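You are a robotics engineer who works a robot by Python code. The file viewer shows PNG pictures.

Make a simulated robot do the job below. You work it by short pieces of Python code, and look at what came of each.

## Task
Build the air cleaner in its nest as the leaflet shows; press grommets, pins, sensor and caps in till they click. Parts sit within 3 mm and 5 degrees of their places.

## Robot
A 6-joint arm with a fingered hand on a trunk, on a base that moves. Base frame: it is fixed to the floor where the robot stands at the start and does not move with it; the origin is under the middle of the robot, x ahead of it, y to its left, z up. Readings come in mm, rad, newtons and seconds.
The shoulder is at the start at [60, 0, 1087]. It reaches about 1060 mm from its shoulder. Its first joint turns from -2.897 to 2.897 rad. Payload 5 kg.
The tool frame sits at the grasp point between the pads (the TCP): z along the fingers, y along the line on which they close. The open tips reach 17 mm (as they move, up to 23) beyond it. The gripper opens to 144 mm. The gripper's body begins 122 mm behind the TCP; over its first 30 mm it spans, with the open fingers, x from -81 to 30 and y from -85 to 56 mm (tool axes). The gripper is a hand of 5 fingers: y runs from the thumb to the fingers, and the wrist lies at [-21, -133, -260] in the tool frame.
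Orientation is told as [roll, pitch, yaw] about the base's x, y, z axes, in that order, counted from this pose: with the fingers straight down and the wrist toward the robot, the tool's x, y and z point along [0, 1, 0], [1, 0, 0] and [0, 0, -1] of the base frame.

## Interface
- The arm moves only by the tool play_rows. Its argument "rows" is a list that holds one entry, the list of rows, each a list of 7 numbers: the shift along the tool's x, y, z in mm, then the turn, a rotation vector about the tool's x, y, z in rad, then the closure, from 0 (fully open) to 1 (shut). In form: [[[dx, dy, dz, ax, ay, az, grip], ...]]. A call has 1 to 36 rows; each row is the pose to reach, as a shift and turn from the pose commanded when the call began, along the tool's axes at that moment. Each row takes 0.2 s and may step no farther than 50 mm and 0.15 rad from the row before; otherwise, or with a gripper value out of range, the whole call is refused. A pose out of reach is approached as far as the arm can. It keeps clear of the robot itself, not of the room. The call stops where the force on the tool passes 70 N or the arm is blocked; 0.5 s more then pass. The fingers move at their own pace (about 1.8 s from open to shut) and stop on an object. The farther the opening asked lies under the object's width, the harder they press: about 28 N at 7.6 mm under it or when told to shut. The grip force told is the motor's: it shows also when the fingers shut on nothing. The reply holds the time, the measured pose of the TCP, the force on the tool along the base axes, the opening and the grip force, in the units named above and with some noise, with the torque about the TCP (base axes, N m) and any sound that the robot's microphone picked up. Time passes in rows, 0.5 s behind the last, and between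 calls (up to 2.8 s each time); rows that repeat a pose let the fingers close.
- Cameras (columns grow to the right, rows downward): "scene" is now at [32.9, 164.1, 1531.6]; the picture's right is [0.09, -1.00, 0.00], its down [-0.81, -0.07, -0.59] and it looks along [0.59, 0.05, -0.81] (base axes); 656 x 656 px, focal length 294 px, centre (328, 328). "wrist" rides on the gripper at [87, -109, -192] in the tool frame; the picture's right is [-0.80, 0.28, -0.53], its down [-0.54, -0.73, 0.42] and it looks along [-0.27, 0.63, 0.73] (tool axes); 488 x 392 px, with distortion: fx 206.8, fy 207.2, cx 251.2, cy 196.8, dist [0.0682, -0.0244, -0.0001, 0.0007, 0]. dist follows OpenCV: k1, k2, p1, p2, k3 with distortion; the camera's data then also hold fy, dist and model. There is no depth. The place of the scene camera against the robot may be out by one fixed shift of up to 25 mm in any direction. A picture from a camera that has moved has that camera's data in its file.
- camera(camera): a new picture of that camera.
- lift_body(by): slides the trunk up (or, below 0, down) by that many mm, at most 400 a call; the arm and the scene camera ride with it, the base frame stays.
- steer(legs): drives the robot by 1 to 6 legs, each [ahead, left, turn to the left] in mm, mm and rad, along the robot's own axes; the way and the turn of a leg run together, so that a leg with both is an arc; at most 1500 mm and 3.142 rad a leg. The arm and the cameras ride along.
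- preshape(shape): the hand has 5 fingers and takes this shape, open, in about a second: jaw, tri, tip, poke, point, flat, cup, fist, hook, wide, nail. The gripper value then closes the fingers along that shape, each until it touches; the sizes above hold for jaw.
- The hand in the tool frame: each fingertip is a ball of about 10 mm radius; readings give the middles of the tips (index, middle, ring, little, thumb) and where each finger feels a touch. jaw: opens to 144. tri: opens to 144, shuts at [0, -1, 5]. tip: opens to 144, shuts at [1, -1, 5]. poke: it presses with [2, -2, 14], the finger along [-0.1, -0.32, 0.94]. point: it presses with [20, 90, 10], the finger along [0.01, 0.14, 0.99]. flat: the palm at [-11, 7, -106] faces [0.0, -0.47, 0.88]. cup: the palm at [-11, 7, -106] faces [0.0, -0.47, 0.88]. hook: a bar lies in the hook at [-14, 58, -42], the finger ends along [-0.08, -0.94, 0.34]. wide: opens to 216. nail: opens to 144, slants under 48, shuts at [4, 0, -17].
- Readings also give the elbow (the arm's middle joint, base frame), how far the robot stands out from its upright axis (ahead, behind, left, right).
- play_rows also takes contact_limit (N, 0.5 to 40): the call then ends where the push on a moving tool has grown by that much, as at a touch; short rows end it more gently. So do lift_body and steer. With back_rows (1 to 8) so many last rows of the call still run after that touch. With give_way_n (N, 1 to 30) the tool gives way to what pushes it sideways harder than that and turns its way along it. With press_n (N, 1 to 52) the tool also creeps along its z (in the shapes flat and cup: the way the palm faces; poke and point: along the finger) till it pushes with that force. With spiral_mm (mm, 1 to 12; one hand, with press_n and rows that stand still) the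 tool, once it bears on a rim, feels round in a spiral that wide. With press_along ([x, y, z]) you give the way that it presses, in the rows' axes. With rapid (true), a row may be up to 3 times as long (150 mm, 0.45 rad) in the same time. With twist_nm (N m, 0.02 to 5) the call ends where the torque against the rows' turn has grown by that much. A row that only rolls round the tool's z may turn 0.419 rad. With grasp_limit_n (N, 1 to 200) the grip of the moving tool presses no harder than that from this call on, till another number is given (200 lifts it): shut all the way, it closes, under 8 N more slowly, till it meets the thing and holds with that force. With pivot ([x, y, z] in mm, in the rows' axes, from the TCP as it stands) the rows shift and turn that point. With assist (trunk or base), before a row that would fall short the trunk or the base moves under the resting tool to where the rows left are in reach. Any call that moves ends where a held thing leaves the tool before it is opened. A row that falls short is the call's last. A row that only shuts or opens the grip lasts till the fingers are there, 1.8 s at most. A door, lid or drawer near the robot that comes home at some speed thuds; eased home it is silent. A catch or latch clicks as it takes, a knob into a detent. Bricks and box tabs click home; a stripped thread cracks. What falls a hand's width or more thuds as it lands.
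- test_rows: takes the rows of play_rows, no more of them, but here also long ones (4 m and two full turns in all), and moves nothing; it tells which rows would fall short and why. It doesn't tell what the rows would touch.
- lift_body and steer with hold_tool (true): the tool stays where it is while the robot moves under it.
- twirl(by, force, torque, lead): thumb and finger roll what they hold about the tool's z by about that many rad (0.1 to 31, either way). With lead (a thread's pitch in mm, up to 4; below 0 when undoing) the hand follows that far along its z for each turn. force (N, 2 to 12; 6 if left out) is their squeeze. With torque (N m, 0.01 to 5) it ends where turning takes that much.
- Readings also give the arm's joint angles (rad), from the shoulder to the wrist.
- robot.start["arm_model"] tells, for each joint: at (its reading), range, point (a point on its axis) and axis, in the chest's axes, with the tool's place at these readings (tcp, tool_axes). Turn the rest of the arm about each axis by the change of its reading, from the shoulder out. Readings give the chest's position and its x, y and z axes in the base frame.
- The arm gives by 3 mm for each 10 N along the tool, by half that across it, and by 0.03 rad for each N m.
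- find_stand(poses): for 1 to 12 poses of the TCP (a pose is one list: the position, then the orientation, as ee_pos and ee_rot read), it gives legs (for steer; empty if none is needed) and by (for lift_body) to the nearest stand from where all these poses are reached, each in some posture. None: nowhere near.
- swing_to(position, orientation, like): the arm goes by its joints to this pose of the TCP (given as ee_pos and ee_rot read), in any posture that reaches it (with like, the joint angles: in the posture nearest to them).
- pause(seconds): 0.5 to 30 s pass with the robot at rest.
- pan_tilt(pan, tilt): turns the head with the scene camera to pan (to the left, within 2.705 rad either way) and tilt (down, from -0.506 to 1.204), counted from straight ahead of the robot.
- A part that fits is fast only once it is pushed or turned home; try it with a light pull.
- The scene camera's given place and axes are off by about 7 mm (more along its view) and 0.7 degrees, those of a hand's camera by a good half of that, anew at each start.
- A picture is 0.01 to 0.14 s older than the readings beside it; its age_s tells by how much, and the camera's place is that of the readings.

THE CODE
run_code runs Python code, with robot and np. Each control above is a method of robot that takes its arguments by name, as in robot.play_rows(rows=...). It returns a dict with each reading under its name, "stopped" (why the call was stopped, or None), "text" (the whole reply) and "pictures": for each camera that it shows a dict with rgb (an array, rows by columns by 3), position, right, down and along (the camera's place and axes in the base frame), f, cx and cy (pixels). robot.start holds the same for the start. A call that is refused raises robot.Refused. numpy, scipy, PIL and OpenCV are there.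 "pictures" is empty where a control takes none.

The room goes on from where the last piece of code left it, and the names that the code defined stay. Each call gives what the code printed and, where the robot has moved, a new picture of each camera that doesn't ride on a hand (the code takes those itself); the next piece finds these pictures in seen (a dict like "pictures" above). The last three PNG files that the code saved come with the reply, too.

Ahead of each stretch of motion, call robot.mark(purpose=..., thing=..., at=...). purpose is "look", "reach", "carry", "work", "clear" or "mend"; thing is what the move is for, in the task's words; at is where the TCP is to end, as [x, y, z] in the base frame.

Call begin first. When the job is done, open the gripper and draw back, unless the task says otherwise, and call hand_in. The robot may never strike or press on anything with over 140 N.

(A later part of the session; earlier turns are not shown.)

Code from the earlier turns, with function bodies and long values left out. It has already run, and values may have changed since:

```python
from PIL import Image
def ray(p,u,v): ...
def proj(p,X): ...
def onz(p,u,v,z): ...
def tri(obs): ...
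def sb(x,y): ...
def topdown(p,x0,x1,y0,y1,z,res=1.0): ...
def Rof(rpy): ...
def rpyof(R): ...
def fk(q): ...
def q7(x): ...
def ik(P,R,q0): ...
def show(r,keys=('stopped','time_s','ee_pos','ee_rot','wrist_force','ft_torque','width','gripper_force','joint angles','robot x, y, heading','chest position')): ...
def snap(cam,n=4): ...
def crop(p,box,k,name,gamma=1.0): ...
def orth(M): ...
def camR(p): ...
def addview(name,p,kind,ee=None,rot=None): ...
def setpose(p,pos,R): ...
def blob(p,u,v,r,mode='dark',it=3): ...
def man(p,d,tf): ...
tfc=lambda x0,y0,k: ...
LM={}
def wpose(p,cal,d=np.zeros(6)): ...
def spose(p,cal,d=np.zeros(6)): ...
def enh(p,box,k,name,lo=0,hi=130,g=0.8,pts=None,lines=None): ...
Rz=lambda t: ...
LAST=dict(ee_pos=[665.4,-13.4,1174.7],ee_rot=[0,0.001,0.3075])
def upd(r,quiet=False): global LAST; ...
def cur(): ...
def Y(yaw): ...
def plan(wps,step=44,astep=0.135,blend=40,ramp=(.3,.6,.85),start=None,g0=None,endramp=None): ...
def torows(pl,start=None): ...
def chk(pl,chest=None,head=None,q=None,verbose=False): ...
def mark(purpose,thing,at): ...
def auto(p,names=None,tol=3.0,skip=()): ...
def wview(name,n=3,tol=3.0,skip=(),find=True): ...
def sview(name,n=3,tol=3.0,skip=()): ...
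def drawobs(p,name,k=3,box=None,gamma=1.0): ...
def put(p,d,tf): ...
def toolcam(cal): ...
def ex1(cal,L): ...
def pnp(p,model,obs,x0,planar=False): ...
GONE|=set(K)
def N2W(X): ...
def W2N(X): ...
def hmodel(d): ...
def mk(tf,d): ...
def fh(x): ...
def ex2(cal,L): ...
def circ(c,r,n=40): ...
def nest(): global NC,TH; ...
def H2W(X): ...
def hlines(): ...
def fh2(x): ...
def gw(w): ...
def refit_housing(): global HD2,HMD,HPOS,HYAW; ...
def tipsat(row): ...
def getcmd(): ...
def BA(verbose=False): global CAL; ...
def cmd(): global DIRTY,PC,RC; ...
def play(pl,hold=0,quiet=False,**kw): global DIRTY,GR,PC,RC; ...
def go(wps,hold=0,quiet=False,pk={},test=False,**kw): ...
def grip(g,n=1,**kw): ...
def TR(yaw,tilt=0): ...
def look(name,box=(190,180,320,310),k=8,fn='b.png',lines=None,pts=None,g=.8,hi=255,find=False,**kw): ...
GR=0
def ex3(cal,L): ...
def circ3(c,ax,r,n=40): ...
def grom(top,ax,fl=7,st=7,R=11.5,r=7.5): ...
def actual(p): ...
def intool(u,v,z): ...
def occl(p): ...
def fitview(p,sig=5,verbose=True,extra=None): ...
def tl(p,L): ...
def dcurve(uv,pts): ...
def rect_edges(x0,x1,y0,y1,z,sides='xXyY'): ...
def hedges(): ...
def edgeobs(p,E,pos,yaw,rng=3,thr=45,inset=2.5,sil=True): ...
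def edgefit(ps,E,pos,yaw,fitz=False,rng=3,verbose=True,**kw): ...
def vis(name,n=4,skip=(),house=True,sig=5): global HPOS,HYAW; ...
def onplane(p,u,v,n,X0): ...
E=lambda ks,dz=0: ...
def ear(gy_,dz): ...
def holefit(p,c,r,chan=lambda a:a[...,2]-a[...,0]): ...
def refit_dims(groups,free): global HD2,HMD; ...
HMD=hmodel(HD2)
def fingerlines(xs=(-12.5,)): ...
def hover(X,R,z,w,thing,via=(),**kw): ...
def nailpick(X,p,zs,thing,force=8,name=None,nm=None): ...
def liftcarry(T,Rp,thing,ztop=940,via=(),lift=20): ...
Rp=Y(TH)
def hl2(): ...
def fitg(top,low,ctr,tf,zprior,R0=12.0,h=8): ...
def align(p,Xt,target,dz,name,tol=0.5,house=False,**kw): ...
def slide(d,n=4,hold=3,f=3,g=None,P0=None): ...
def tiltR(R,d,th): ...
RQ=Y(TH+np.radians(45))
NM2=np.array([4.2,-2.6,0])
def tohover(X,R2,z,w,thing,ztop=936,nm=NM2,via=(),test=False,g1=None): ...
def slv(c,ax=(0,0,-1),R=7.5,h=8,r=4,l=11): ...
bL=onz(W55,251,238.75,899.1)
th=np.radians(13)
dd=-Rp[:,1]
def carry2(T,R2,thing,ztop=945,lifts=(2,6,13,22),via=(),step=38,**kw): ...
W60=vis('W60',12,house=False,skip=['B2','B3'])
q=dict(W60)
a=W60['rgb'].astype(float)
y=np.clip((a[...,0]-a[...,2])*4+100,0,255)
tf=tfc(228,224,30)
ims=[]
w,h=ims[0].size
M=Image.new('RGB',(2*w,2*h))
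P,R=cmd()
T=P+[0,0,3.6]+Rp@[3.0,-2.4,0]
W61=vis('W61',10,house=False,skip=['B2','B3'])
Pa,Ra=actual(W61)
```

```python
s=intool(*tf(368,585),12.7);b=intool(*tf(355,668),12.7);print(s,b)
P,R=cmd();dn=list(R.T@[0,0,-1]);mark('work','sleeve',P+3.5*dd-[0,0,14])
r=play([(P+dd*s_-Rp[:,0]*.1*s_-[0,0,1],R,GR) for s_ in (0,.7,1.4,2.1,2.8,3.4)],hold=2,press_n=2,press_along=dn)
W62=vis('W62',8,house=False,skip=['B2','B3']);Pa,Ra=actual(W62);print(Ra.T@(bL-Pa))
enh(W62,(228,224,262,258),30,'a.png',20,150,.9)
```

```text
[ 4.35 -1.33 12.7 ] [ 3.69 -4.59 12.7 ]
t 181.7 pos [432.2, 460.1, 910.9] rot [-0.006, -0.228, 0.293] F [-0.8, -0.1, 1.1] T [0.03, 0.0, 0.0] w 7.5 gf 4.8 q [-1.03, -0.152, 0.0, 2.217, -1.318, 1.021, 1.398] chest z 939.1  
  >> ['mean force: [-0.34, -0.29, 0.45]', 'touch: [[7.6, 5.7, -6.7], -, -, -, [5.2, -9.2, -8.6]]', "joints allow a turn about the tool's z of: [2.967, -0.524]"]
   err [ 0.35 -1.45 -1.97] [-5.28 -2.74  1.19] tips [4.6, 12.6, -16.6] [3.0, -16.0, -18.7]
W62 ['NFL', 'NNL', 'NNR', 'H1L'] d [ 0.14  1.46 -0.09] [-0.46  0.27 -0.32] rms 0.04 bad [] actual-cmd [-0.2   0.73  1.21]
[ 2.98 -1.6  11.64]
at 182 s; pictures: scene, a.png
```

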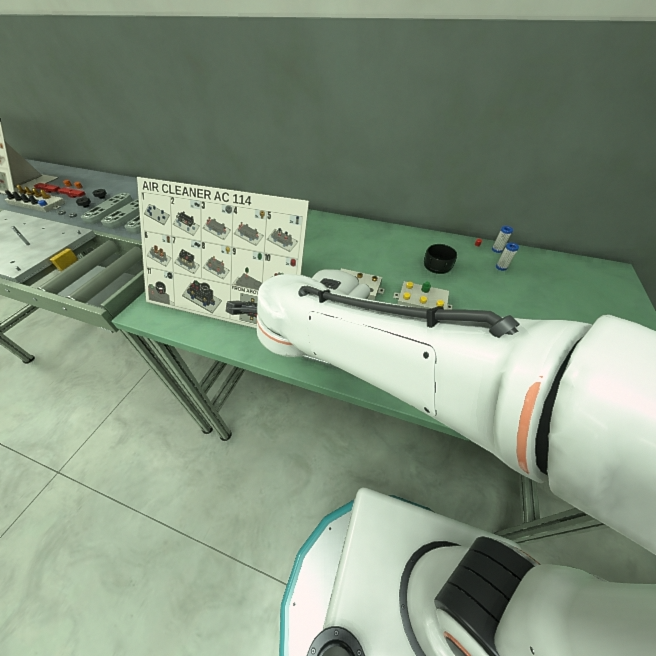

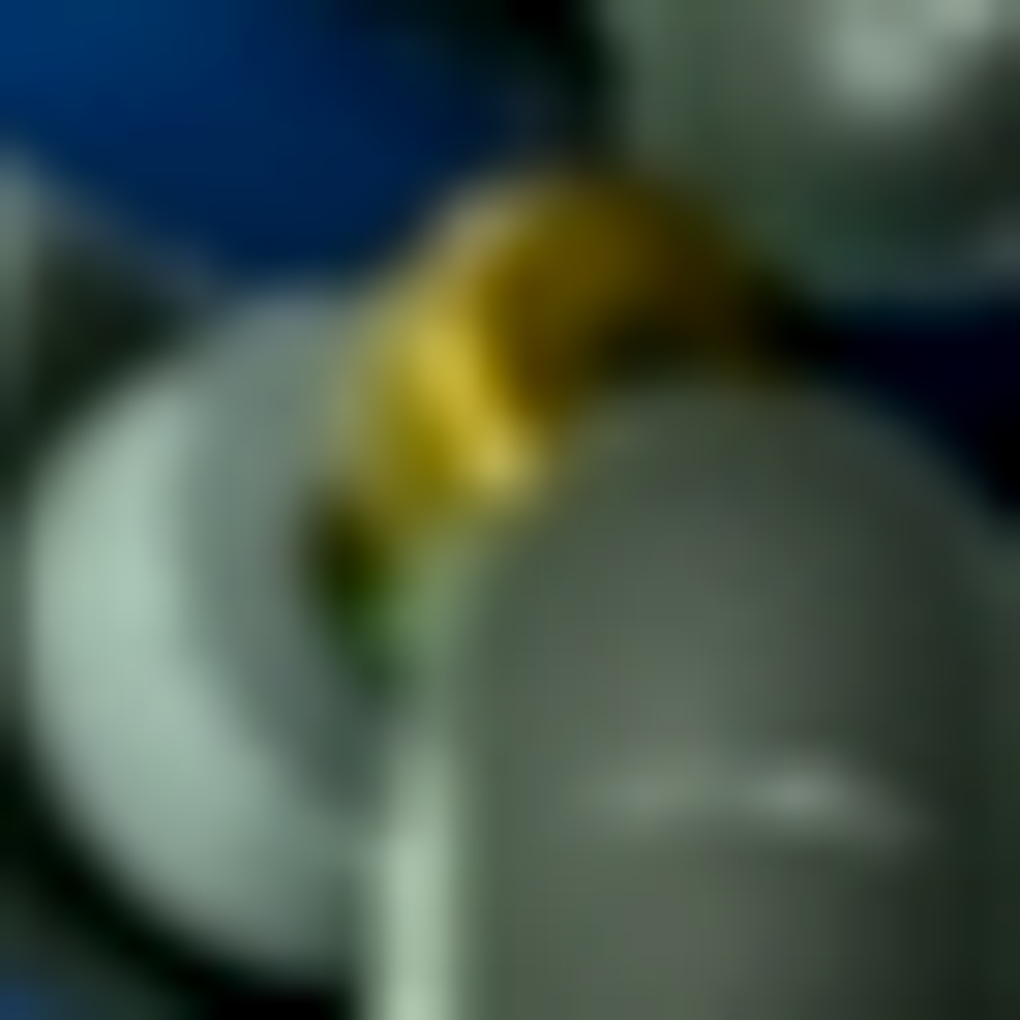

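```python
def upright(Sb,R0,dd,th,f=3,hold=3,bias=0.5,sink=0.,ts=(.12,.3,.5,.7,.88,1),**kw):
    P,R=cmd();S0=P+R@Sb;pl=[]
    for t in ts:
        Ri=tiltR(R0,dd,th*(1-t));pl.append((S0+dd*min(t*2,1)*bias-[0,0,sink*t]-Ri@Sb,Ri,GR))
    return play(pl,hold=hold,press_n=f,press_along=list(R.T@[0,0,-1]),**kw)
r=upright(np.array([3.3,-1.6,11.5]),Rp,dd,th,f=3,hold=4,sink=2)
W63=vis('W63',6,house=False,skip=['B2','B3']);Pa,Ra=actual(W63);print(Ra.T@(bL-Pa))
enh(W63,(222,214,272,264),18,'a.png',20,150,.9)
```

```text
t 184.1 pos [432.9, 460.6, 900.7] rot [-0.002, 0.002, 0.291] F [1.1, 0.2, 0.3] T [-0.02, -0.03, 0.07] w 6.0 gf 5.1 q [-0.904, -0.094, 0.0, 2.093, -0.955, 0.99, 1.047] chest z 939.1  
  >> ['mean force: [0.38, -0.31, 0.59]', 'touch: [[7.1, 6.2, -6.0], -, -, -, [7.3, -9.8, -6.6]]', "joints allow a turn about the tool's z of: [3.142, -0.524]"]
   err [-1.68 -0.84 -6.84] [-2.49  1.34  0.55] tips [4.6, 12.6, -16.6] [4.6, -16.0, -17.5]
W63 ['NFL', 'NNL', 'NNR', 'H1L'] d [0.55 0.87 0.27] [ 0.05 -0.52  0.08] rms 0.04 bad [] actual-cmd [0.07 0.6  0.35]
[3.32 0.02 1.86]
at 184 s; pictures: scene, a.png
```

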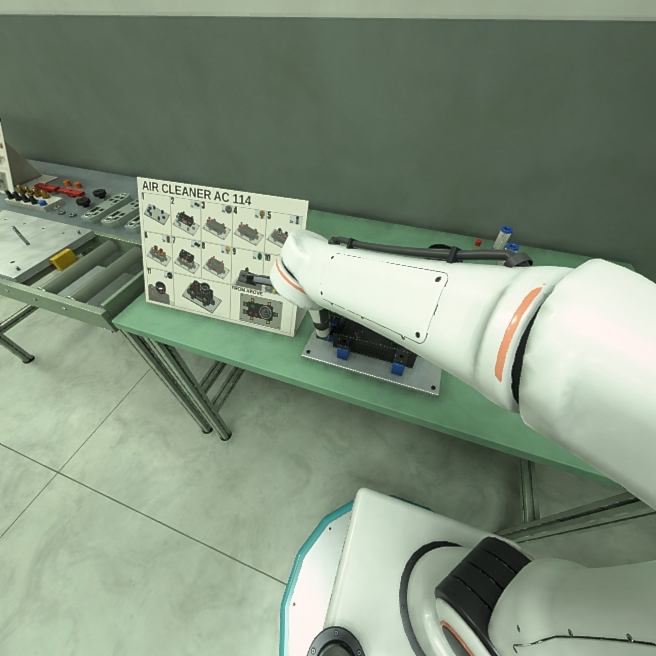

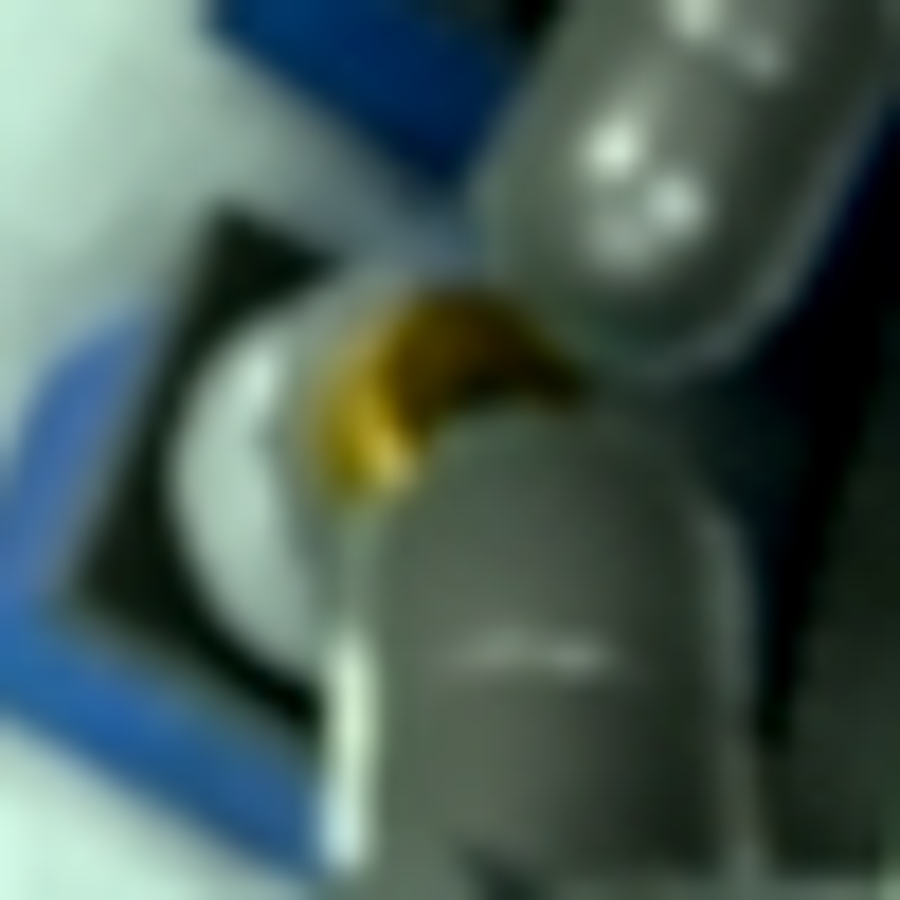

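```python
P,R=cmd()
r=play([(P-[0,0,2],R,GR),(P-[0,0,3],R,GR)],hold=3,press_n=6)
W64=vis('W64',6,house=False,skip=['B2','B3']);Pa,Ra=actual(W64);print(Ra.T@(bL-Pa))
enh(W64,(222,214,272,264),18,'a.png',20,150,.9)
```

```text
t 185.4 pos [433.4, 461.1, 898.5] rot [0.003, 0.0, 0.292] F [0.0, -1.2, 5.8] T [0.04, 0.03, -0.03] w 7.2 gf 10.3 q [-0.904, -0.094, 0.0, 2.096, -0.958, 0.981, 1.058] chest z 939.1  
  >> ['mean force: [0.07, -1.02, 6.18]', 'touch: [[7.2, 5.7, -8.3], -, -, -, [6.0, -9.9, -7.6]]', "joints allow a turn about the tool's z of: [3.142, -0.524]"]
   err [0.02 0.22 0.88] [3.03 0.79 1.56] tips [5.8, 11.3, -15.5] [2.8, -16.1, -18.2]
W64 ['NFL', 'NNL', 'NNR', 'H1L'] d [0.03 0.56 0.44] [-0.35 -0.53  0.17] rms 0.06 bad [] actual-cmd [-0.03  0.57  2.91]
[ 3.13 -0.01 -0.16]
at 185 s; pictures: scene, a.png
```

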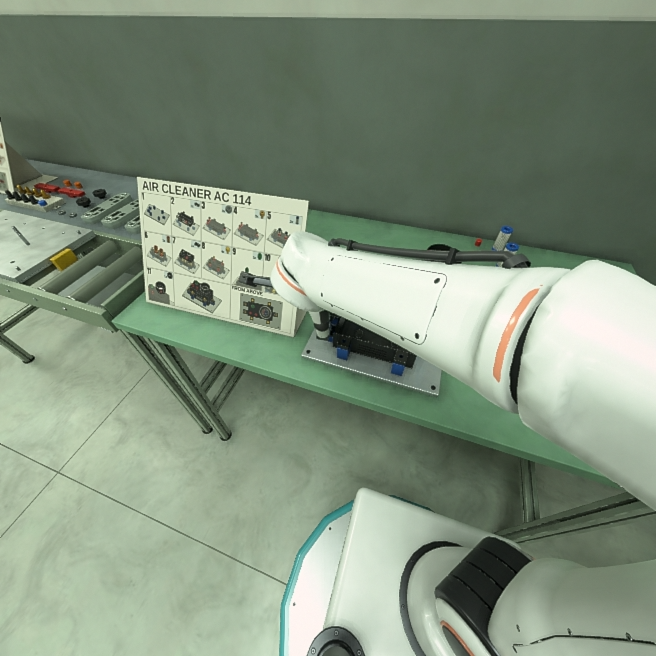

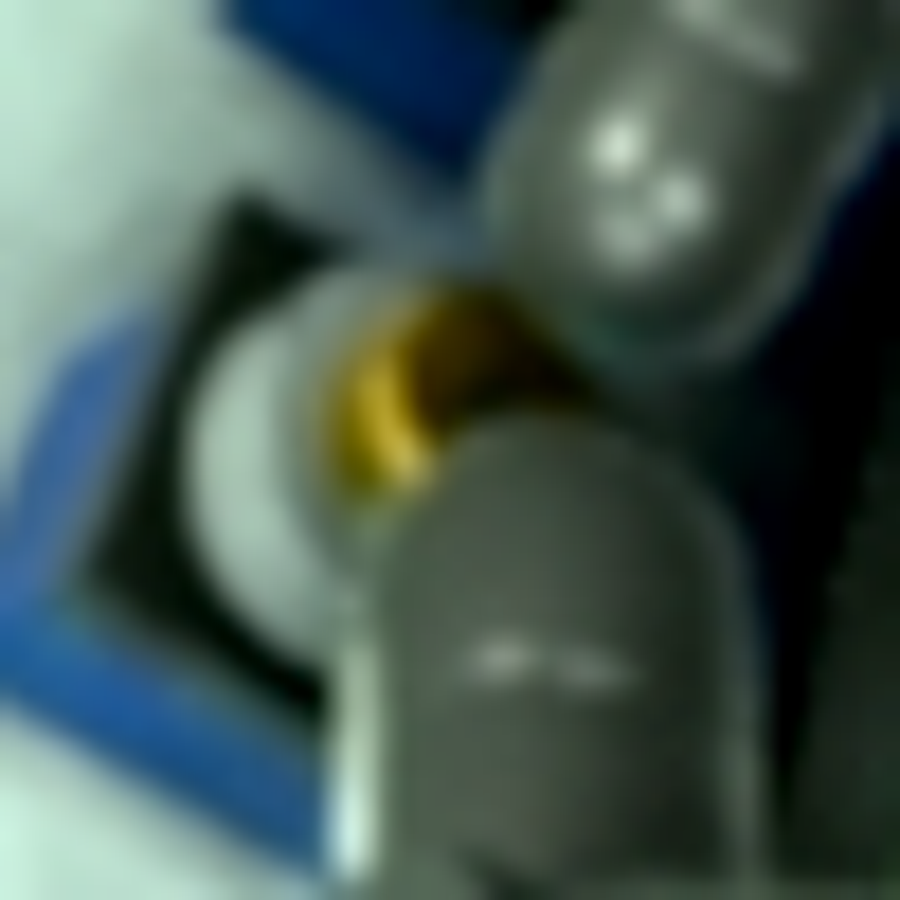

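```python
def release(w,thing,up=6):
    P,R=cmd();Pm=np.array(LAST['ee_pos']);z=max(P[2],Pm[2]-.5);mark('clear',thing,np.r_[P[:2],z+up])
    return [(np.r_[P[:2],z],R,gw(w)),(np.r_[P[:2],z+1],R,gw(w)),(np.r_[P[:2],z+up],R,gw(w))]
def tohover2(pre,X,R2,z,w,thing,ztop=936,nm=NM2,via=(),test=False,step=38,**kw):
    P,R,g=pre[-1];T=np.r_[(X-R2@nm)[:2],z]
    pl=plan([(np.r_[P[:2],ztop-2],R,g)]+list(via)+[(np.r_[T[:2],ztop+2],R2,gw(w)),(T,None,None)],start=(P,R),g0=g,blend=28,step=step,ramp=(.4,.7),endramp=(.15,.4,.7));chk(pre+pl)
    if test: return pre+pl
    play(pre,quiet=True);mark('reach',thing,T);return play(pl,hold=1,**kw)
X=LM['B2']
tohover2(release(23,'sleeve'),X,RQ,880,25,'sleeve')
W65=vis('W65',5,house=False,skip=['B2','B3']);Pa,Ra=actual(W65);print(Ra.T@(X-Pa))
enh(W65,(215,200,285,270),12,'a.png',0,255,1,lines=slv(np.r_[X[:2],875.6])[:2])
crop(W65,(0,0,488,392),2.2,'b.png')
```

```text
n 14 maxerr 0.0 q end [-0.37  0.41  0.    1.53  0.21  0.74 -0.84] min|q5| 0.71 max q3 2.10 min q3 1.47 maxstep 0.33
t 189.5 pos [662.5, 521.8, 879.9] rot [0.003, 0.0, 1.076] F [0.6, -0.8, 0.5] T [0.01, 0.01, 0.04] w 24.8 gf 0.0 q [-0.374, 0.4, 0.0, 1.532, 0.209, 0.745, -0.843] chest z 940.0  
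  >> ["joints allow a turn about the tool's z of: [2.269, -1.396]"]
   err [-0.75  0.92 -0.1 ] [ 1.42  2.64 -0.7 ] tips [3.4, 23.4, -16.1] [2.8, -24.3, -18.6]
W65 ['NFL', 'H1L', 'H1R', 'H2L'] d [ 0.03 -1.5   0.94] [-0.16 -0.04  1.23] rms 0.09 bad [] actual-cmd [-0.72 -0.58  0.84]
[ 3.82 -1.74  9.  ]
at 190 s; pictures: scene, a.png, b.png
```

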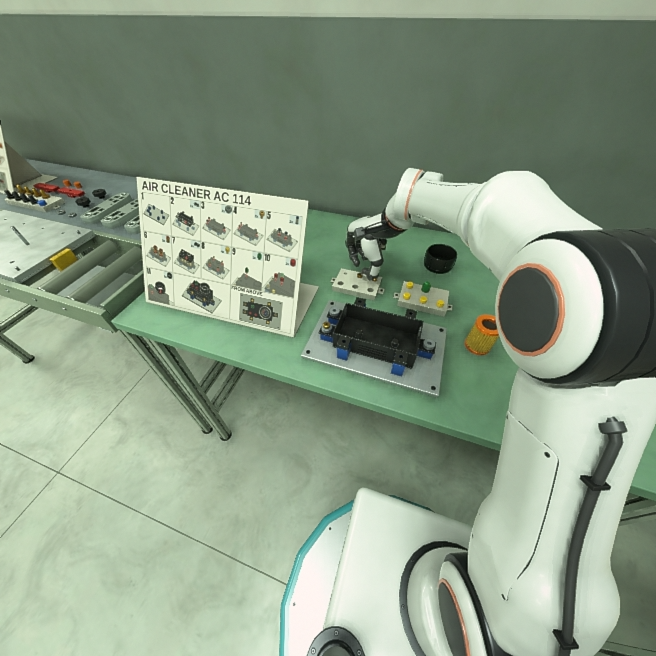

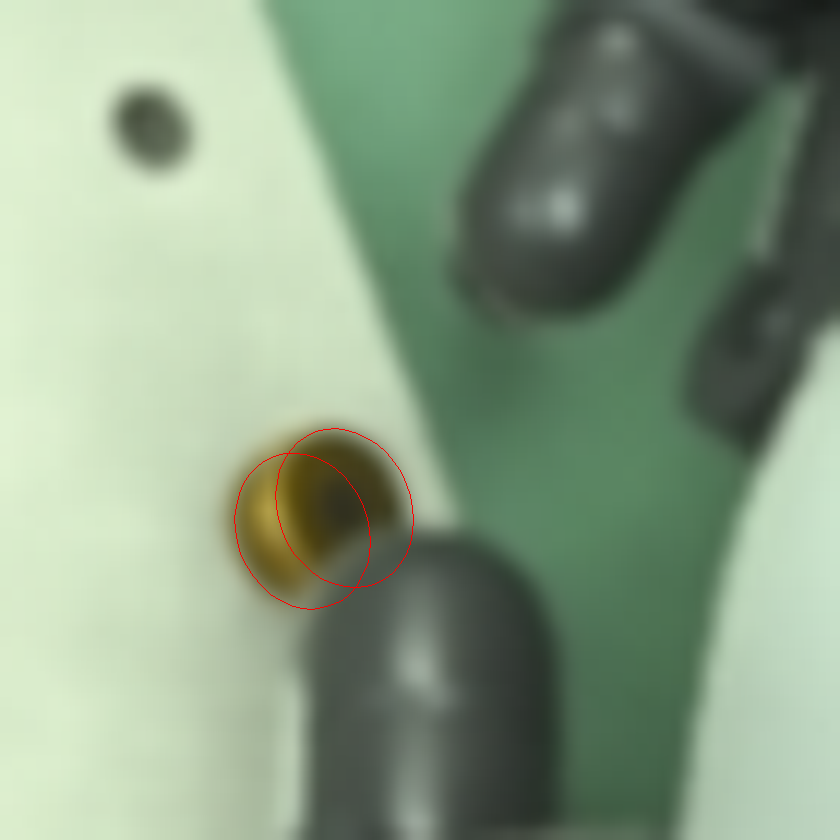

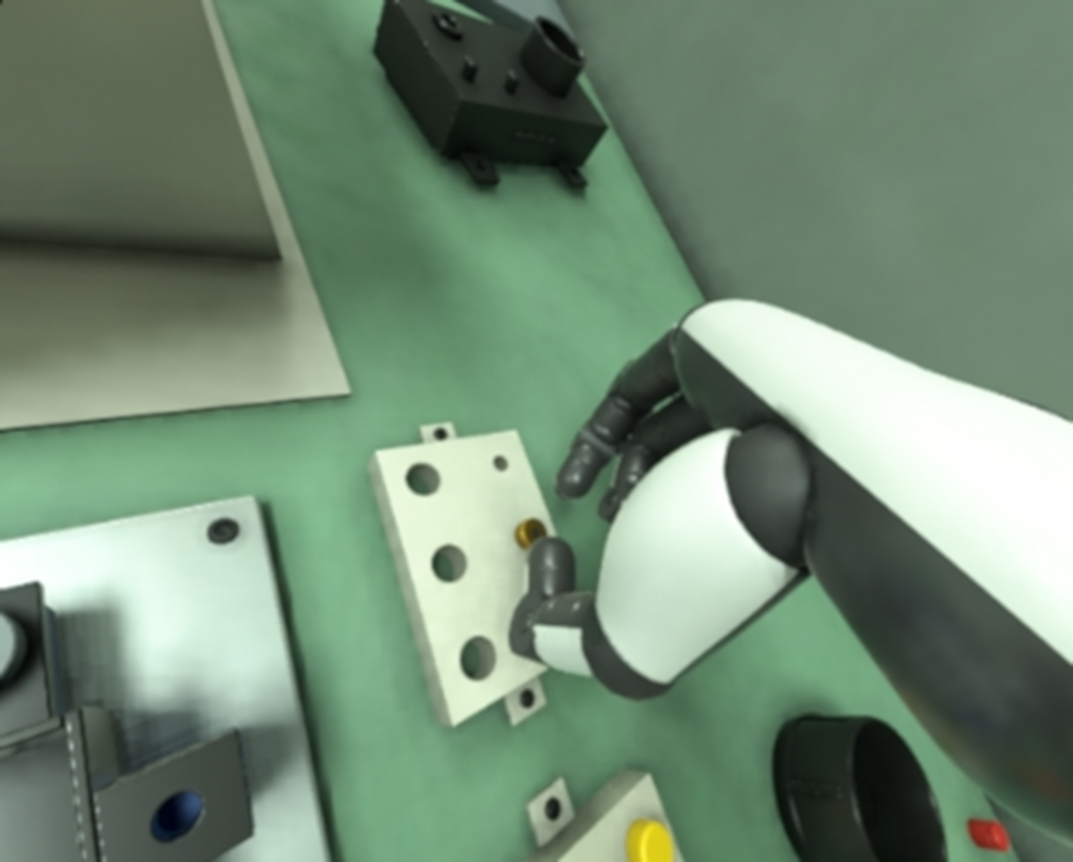

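```python
Xs=onz(W65,*tfc(215,200,12)(342,507),875.6)
nailpick(Xs,W65,867.6,'sleeve',force=7,nm=np.array([4.6,-2.0,0]))
GONE.add('B2')
W66=vis('W66',3,house=False,skip=['B3'])
bR=bL+Rp@[1.0,54.1-.5,0];dd=Rp[:,1].copy();Rt=tiltR(Rp,dd,th);Ss=np.array([4.2,-1.5,13])
T=bR-1.5*dd+[0,0,5]-Rt@Ss
assert 5<LAST['width']<14
carry2(T,Rt,'sleeve',ztop=948)
W67=vis('W67',10,house=False,skip=['B3']);Pa,Ra=actual(W67);print('bore in tool',Ra.T@(bR-Pa))
enh(W67,(216,214,266,264),20,'a.png',20,150,.9,lines=[circ(bR,4.5)])
```

```text
t 192.5 pos [662.3, 519.8, 861.0] rot [0.003, 0.0, 1.076] F [0.6, 0.8, 2.2] T [-0.01, 0.04, 0.01] w 10.1 gf 5.1 q [-0.372, 0.417, 0.0, 1.559, 0.248, 0.7, -0.862] chest z 940.0  
  >> ['mean force: [0.34, 0.2, 2.0]', 'touch: [[6.0, 7.8, -13.1], -, -, -, [5.3, -8.7, -13.9]]', "joints allow a turn about the tool's z of: [0.175, -1.396]"]
   err [-1.33 -0.96 -4.2 ] [ 1.42  2.64 -0.7 ] tips [4.9, 13.9, -16.0] [3.4, -17.3, -17.8]
W66 ['NFL', 'H1L', 'H1R', 'H2L'] d [ 0.32  0.27 -0.17] [-0.49 -0.08  1.51] rms 0.09 bad [] actual-cmd [-0.06  0.28  1.09]
n 16 maxerr 0.0 q end [-0.7   0.1   0.    1.78 -0.64  1.13  0.57] min|q5| 0.70 max q3 1.78 min q3 1.46 maxstep 0.24
t 196.2 pos [486.9, 477.4, 916.0] rot [0.0, 0.231, 0.288] F [-0.1, -0.9, 0.5] T [0.0, -0.02, 0.01] w 5.4 gf 3.0 q [-0.707, 0.096, 0.0, 1.782, -0.639, 1.136, 0.564] chest z 939.4  
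  >> ['touch: [[7.5, 6.9, -5.6], -, -, -, [7.2, -9.3, -6.0]]', "joints allow a turn about the tool's z of: [1.571, -2.443]"]
   err [-0.65 -0.37 -0.43] [-1.17  3.94 -2.45] tips [4.8, 13.0, -15.3] [2.7, -16.4, -17.7]
W67 ['NFL', 'NNL', 'H1L'] d [-0.09  1.04  1.06] [ 0.36 -0.27  0.66] rms 0.05 bad [] actual-cmd [-0.74  0.68  0.63]
bore in tool [ 3.31  1.8  18.03]
at 196 s; pictures: scene, a.png
```

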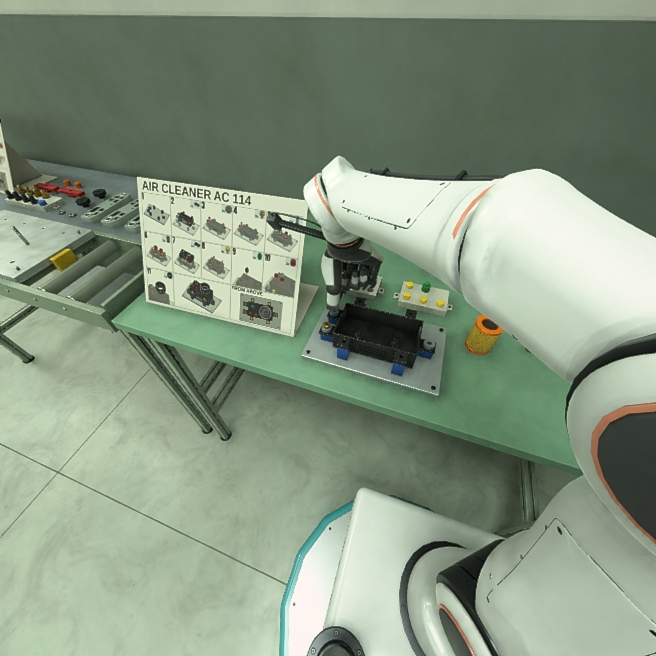

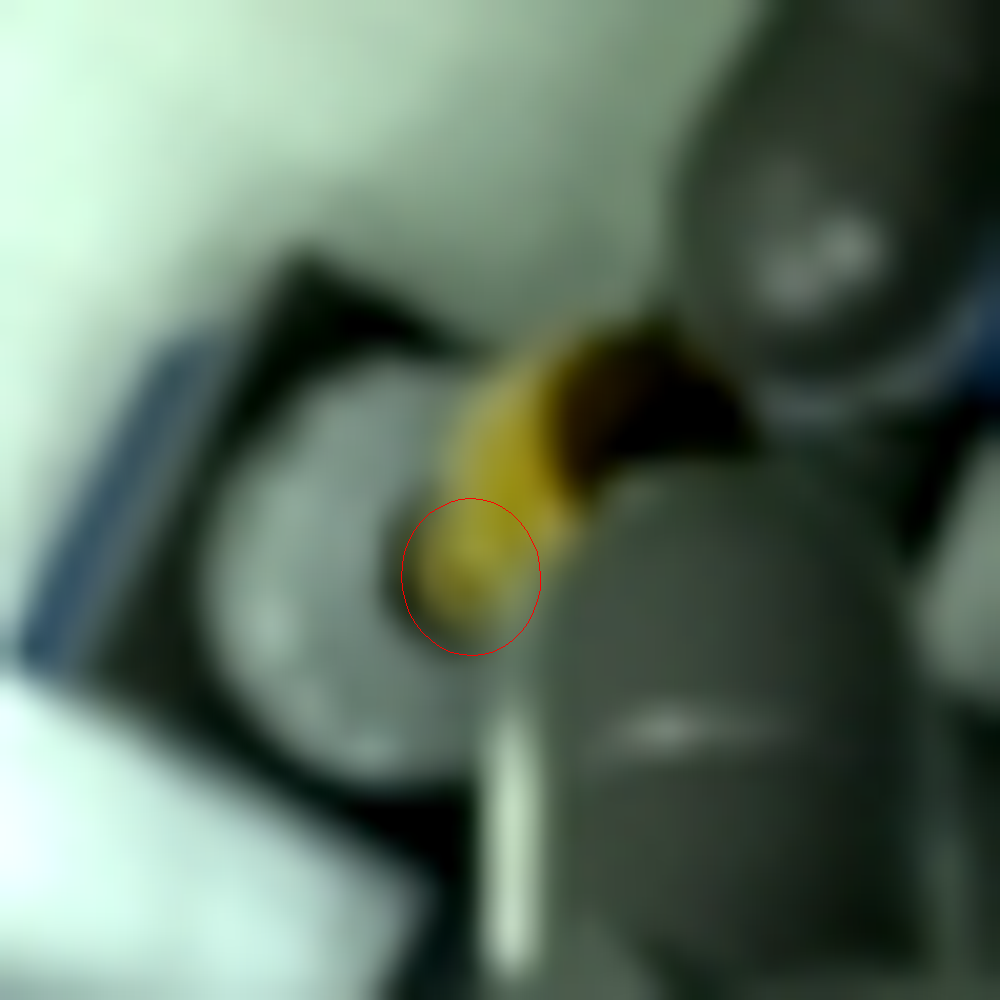

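```python
tf=tfc(216,214,20)
print([intool(*tf(648,440),z) for z in (-9,-8,-7)],[intool(*tf(476,565),z) for z in (13.5,14.5)])
bR=onz(W67,*tf(453,571),899.1);print(bR,W2N(bR),Ra.T@(bR-Pa))
c=intool(*tf(648,440),-8);s=intool(*tf(476,565),14);ax=(s-c)/np.linalg.norm(s-c);print(ax)
print('tip-hole',Rp.T@(Pa+Ra@s-bR))
enh(W67,(216,214,266,264),20,'a.png',20,150,.9,lines=[circ(bR,4.5),circ(bR,12),circ(bR-[0,0,8],12)]+tl(W67,grom(c,ax,8,14,7.5,4)))
```

```text
[array([ 7.22, -0.35, -9.  ]), array([ 6.78,  0.25, -8.  ]), array([ 6.35,  0.86, -7.  ])] [array([ 5.11,  0.15, 13.5 ]), array([ 4.71,  0.69, 14.5 ])]
[482.97 482.05 899.1 ] [ 25.89 111.45 899.1 ] [ 4.52  1.53 18.1 ]
[-0.08  0.01  1.  ]
tip-hole [ 0.39 -0.14 -4.24]
at 196 s; pictures: a.png
```

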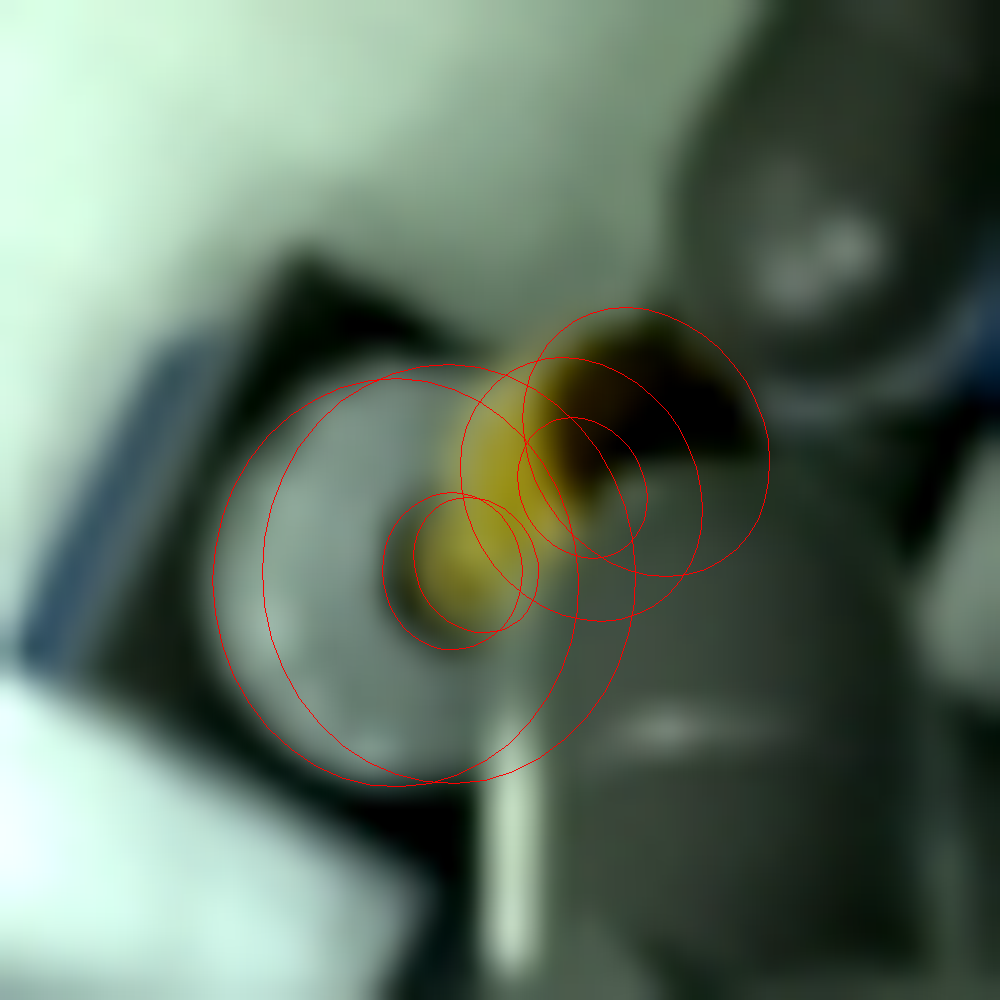

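```python
P,R=cmd();dn=list(R.T@[0,0,-1]);mark('work','sleeve',P+1.5*dd-[0,0,17])
T=P+Rp@[-0.5,-0.7,2.6]
play([(P+(T-P)*[1,1,.5],R,GR),(T,R,GR)],quiet=True)
r=play([(T+dd*s_-[0,0,1],R,GR) for s_ in (0,0,.6,1.2,1.8)],hold=2,press_n=2,press_along=dn)
W68=vis('W68',8,house=False,skip=['B3']);Pa,Ra=actual(W68);print('tip-hole',Rp.T@(Pa+Ra@s-bR))
enh(W68,(216,214,266,264),20,'a.png',20,150,.9,lines=[circ(bR,4.5)])
```

```text
t 198.4 pos [488.3, 478.1, 907.5] rot [0.002, 0.229, 0.29] F [-0.6, 0.4, 1.2] T [-0.01, 0.02, -0.01] w 5.5 gf 3.3 q [-0.703, 0.105, 0.0, 1.794, -0.634, 1.11, 0.578] chest z 939.4  
  >> ['mean force: [-0.78, -0.34, 0.41]', 'touch: [[7.3, 7.6, -5.7], -, -, -, [7.2, -8.9, -6.2]]', "joints allow a turn about the tool's z of: [1.571, -2.443]"]
   err [-0.45  0.5  -5.33] [ 1.26  2.58 -0.91] tips [5.5, 12.8, -15.7] [2.7, -16.4, -17.7]
W68 ['NFL', 'NNL', 'H1L'] d [-0.17  0.48  0.54] [ 0.19 -0.28 -0.96] rms 0.03 bad [] actual-cmd [-0.96  0.79  1.02]
tip-hole [0.15 1.18 4.77]
at 198 s; pictures: scene, a.png
```

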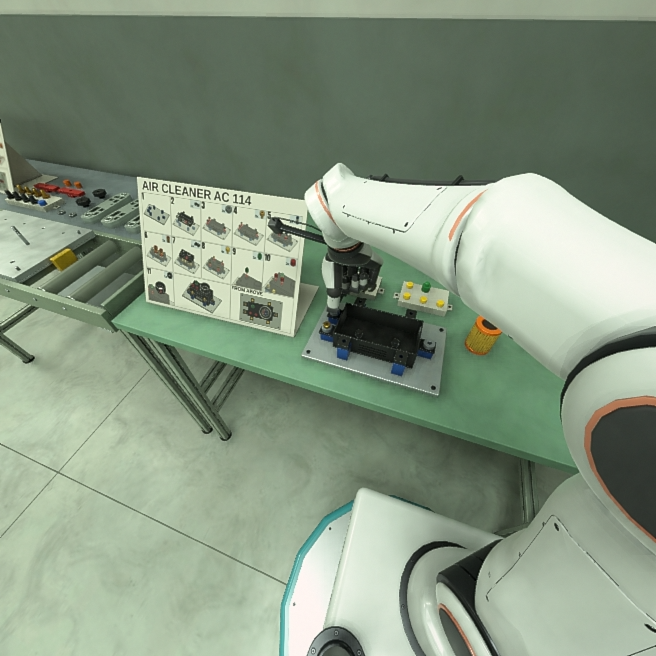

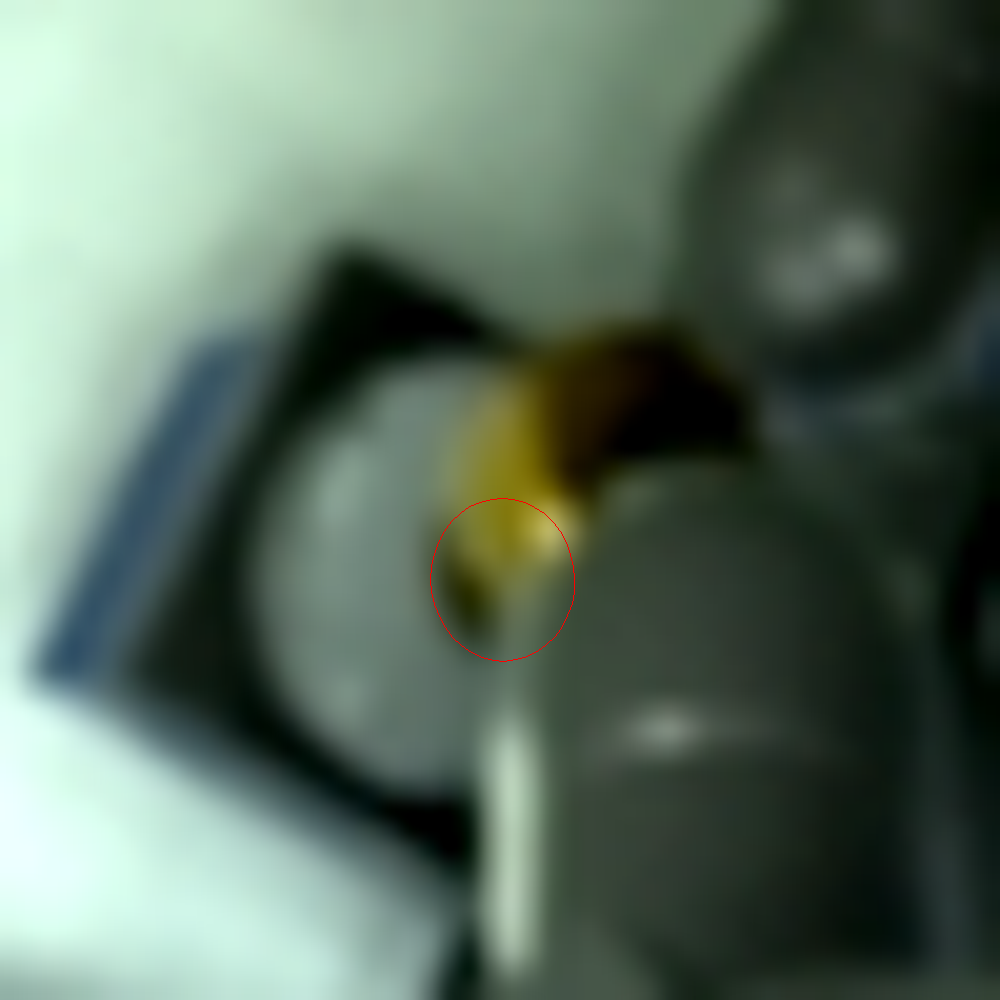

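```python
r=upright(np.array([5,0.3,11]),Rp,dd,th,f=4,hold=4,sink=4,bias=-0.3)
W69=vis('W69',6,house=False,skip=['B3']);Pa,Ra=actual(W69);print(Ra.T@(bR-Pa))
enh(W69,(216,214,266,264),20,'a.png',20,150,.9,lines=[circ(bR,7.5),circ(bR+[0,0,8],7.5)])
```

```text
t 200.9 pos [486.6, 477.0, 899.0] rot [0.002, -0.003, 0.288] F [-0.5, -2.0, 2.9] T [0.0, -0.02, -0.01] w 6.6 gf 7.0 q [-0.803, 0.005, 0.0, 1.991, -0.913, 0.92, 0.976] chest z 939.4  
  >> ['mean force: [-0.2, -1.92, 2.62]', 'touch: [[6.0, 6.4, -7.6], -, -, -, [7.3, -9.5, -7.0]]', "joints allow a turn about the tool's z of: [2.269, -0.524]"]
   err [ 0.17  0.01 -4.24] [ 2.77 -2.3  -2.45] tips [5.3, 11.8, -15.9] [2.0, -16.7, -17.8]
W69 ['NFL', 'NNL', 'H1L'] d [0.06 0.7  0.07] [-0.01  0.15  0.52] rms 0.03 bad [] actual-cmd [-0.49 -0.06  1.33]
[ 5.22 -2.3  -0.03]
at 201 s; pictures: scene, a.png
```

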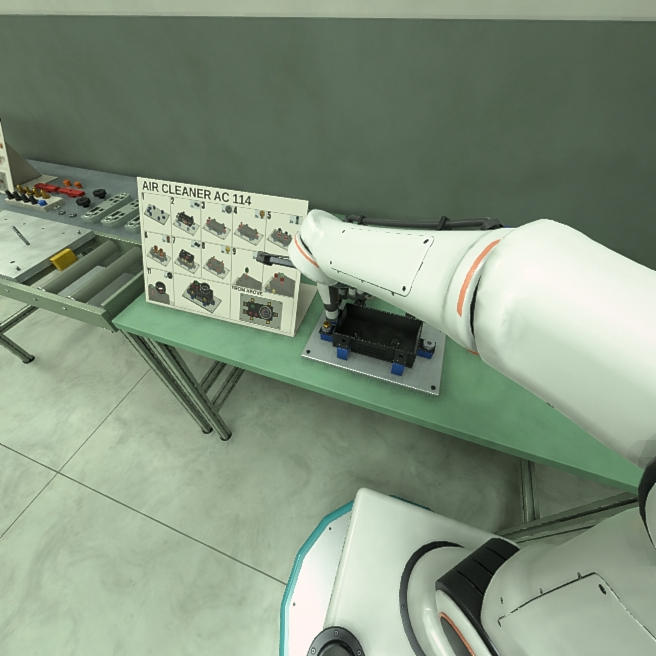

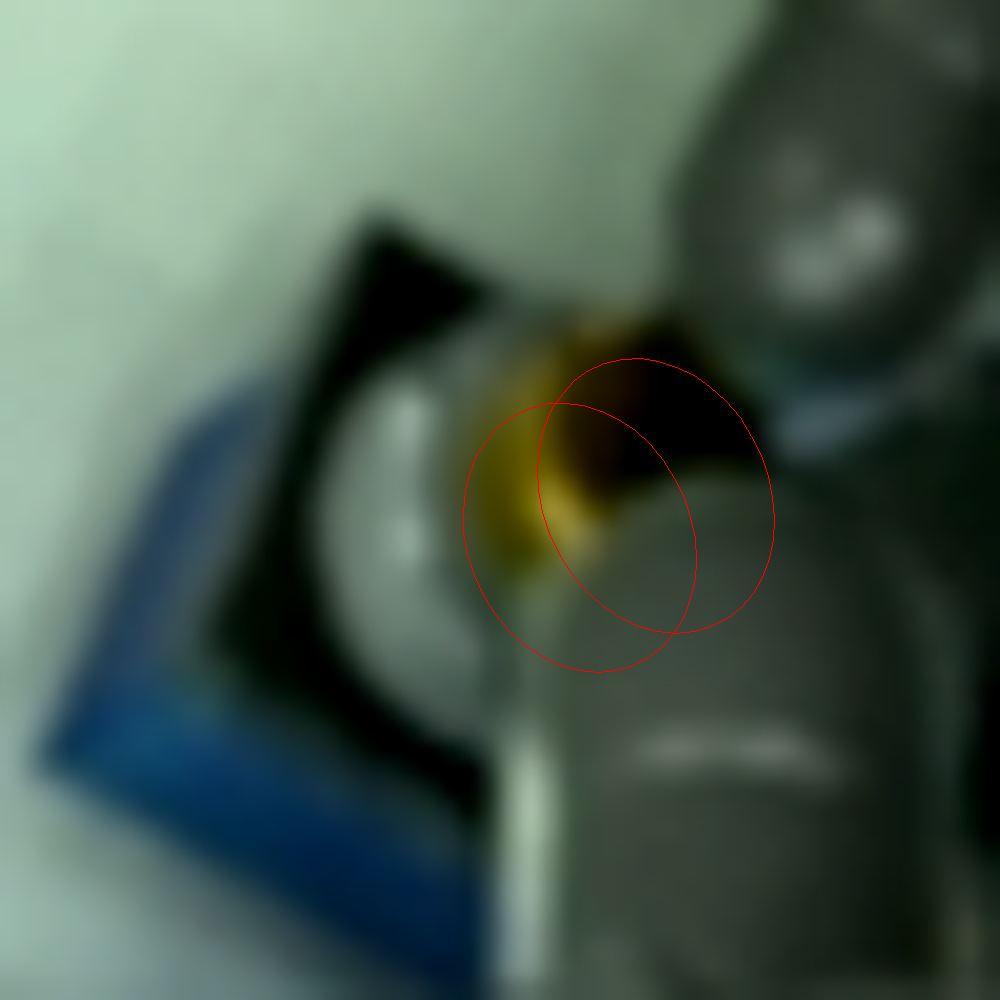

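```python
X=LM['B3']
tohover2(release(23,'sleeve'),X,RQ,880,25,'sleeve')
W70=vis('W70',5,house=False,skip=['B2','B3']);Pa,Ra=actual(W70);print(Ra.T@(X-Pa))
enh(W70,(215,200,285,270),12,'a.png',0,255,1,lines=slv(np.r_[X[:2],875.6])[:2])
crop(W70,(0,0,488,392),2.2,'b.png')
```

```text
n 14 maxerr 0.0 q end [-0.3   0.37  0.    1.58  0.26  0.76 -0.95] min|q5| 0.71 max q3 1.99 min q3 1.52 maxstep 0.33
t 206.8 pos [675.1, 480.7, 880.0] rot [0.001, -0.002, 1.075] F [0.5, 0.8, 0.0] T [-0.03, -0.04, -0.01] w 24.5 gf 0.0 q [-0.304, 0.361, 0.0, 1.588, 0.271, 0.756, -0.955] chest z 939.4  
  >> ["joints allow a turn about the tool's z of: [2.443, -1.396]"]
   err [-0.34 -0.13  0.  ] [ 2.23 -0.07 -1.7 ] tips [3.9, 21.5, -15.7] [3.5, -24.0, -18.3]
W70 ['NFL', 'H1L', 'H1R', 'H2L', 'P1', 'P4'] d [ 0.56  0.11 -0.36] [-1.07  0.07 -0.39] rms 0.19 bad [] actual-cmd [ 0.21 -0.02 -0.36]
[ 4.38 -2.7   7.78]
at 207 s; pictures: scene, a.png, b.png
```

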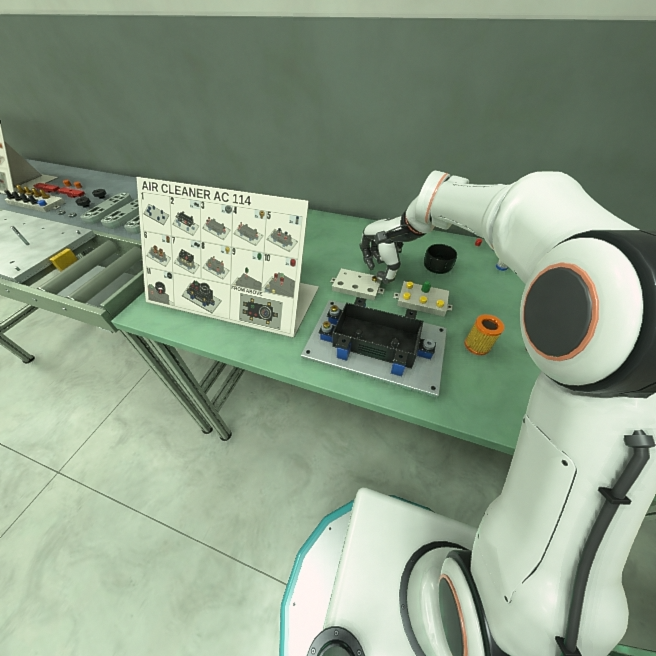

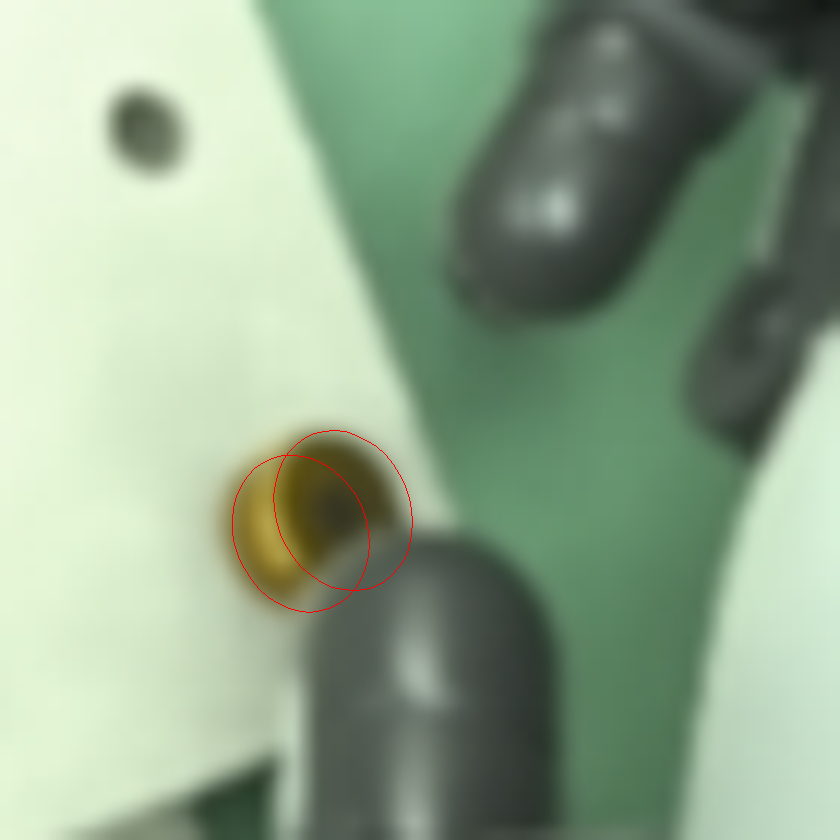

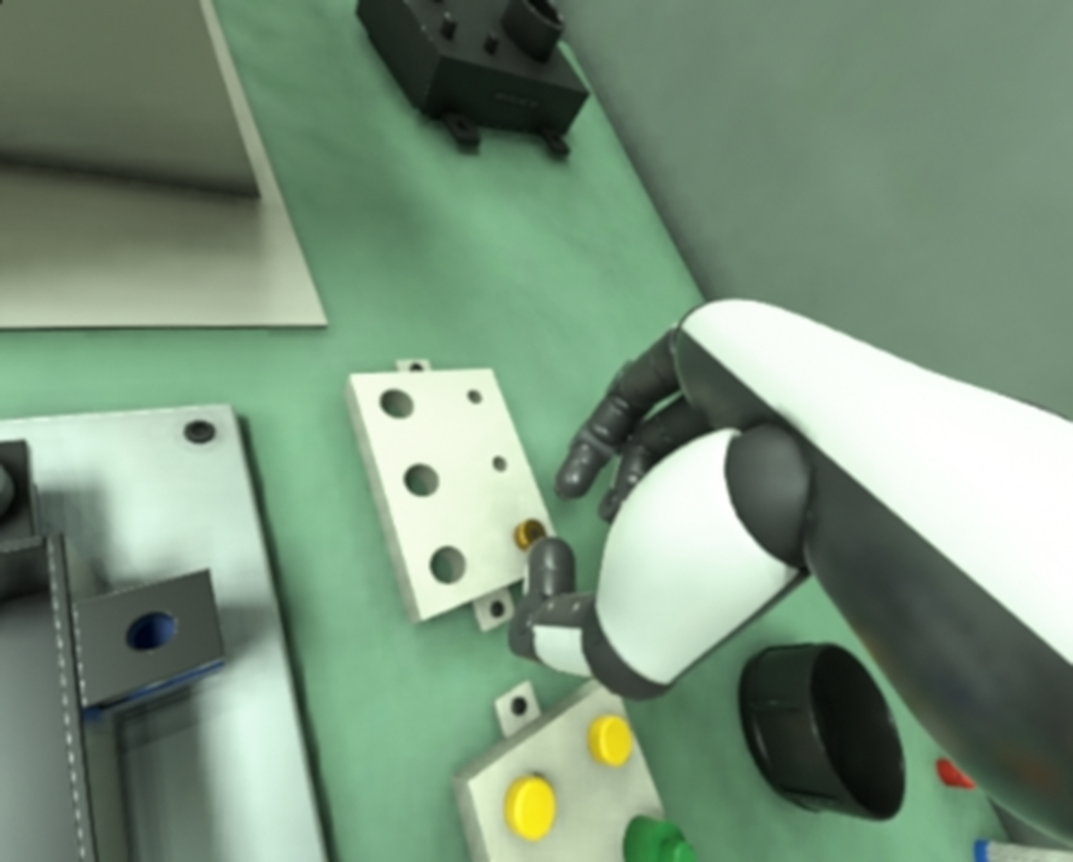

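```python
Xs=onz(W70,*tfc(215,200,12)(338,509),875.6)
nailpick(Xs,W70,867.6,'sleeve',force=7,nm=np.array([4.6,-2.0,0]))
GONE.add('B3')
assert 5<LAST['width']<14
bN=H2W(HMD['gN'])[0];bN[2]=899.1;dd=Rp[:,1].copy();Rt=tiltR(Rp,dd,th);Ss=np.array([4.9,0.2,14])
T=bN-1.0*dd+[0,0,4.5]-Rt@Ss
carry2(T,Rt,'sleeve',ztop=952)
W71=vis('W71',10,house=False);Pa,Ra=actual(W71);print('bore in tool',Ra.T@(bN-Pa))
enh(W71,(216,214,266,264),20,'a.png',10,150,.9,lines=[circ(bN,4.5)])
crop(W71,(0,0,488,392),2.2,'b.png')
```

```text
t 209.9 pos [675.9, 480.7, 861.2] rot [0.003, -0.002, 1.075] F [-0.5, -0.2, 3.2] T [-0.01, 0.02, -0.01] w 9.6 gf 4.7 q [-0.304, 0.379, 0.0, 1.614, 0.311, 0.71, -0.977] chest z 939.4  
  >> ['mean force: [0.81, 0.15, 2.74]', 'touch: [[6.6, 4.9, -11.9], -, -, -, [5.1, -11.1, -13.7]]', "joints allow a turn about the tool's z of: [0.175, -1.396]"]
   err [ 1.29  0.54 -4.  ] [ 3.18  1.69 -1.7 ] tips [5.5, 11.6, -16.9] [3.5, -19.2, -17.2]
n 17 maxerr 0.0 q end [-0.25 -0.27  0.    2.16 -0.41  1.    0.08] min|q5| 0.71 max q3 2.16 min q3 1.50 maxstep 0.15
t 214.6 pos [526.0, 256.9, 918.2] rot [-0.003, 0.226, 0.291] F [0.0, 0.1, 0.3] T [-0.03, -0.01, 0.01] w 4.9 gf 3.0 q [-0.26, -0.278, 0.0, 2.161, -0.419, 1.0, 0.086] chest z 939.3  
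  >> ['touch: [[6.7, 5.4, -5.8], -, -, -, [6.6, -10.7, -6.8]]', "joints allow a turn about the tool's z of: [2.269, -2.094]"]
   err [-0.36 -0.55  0.91] [-2.54 -1.69  1.22] tips [5.0, 10.7, -13.8] [2.6, -18.0, -16.6]
W71 ['NFL', 'NNR', 'H1L', 'H1R', 'H2L', 'P1', 'P2', 'P3', 'P4'] d [0.81 0.4  0.07] [-2.53  1.14 -1.82] rms 0.25 bad [] actual-cmd [ 0.45 -0.14  0.98]
bore in tool [ 5.26  2.02 19.18]
at 215 s; pictures: scene, a.png, b.png
```

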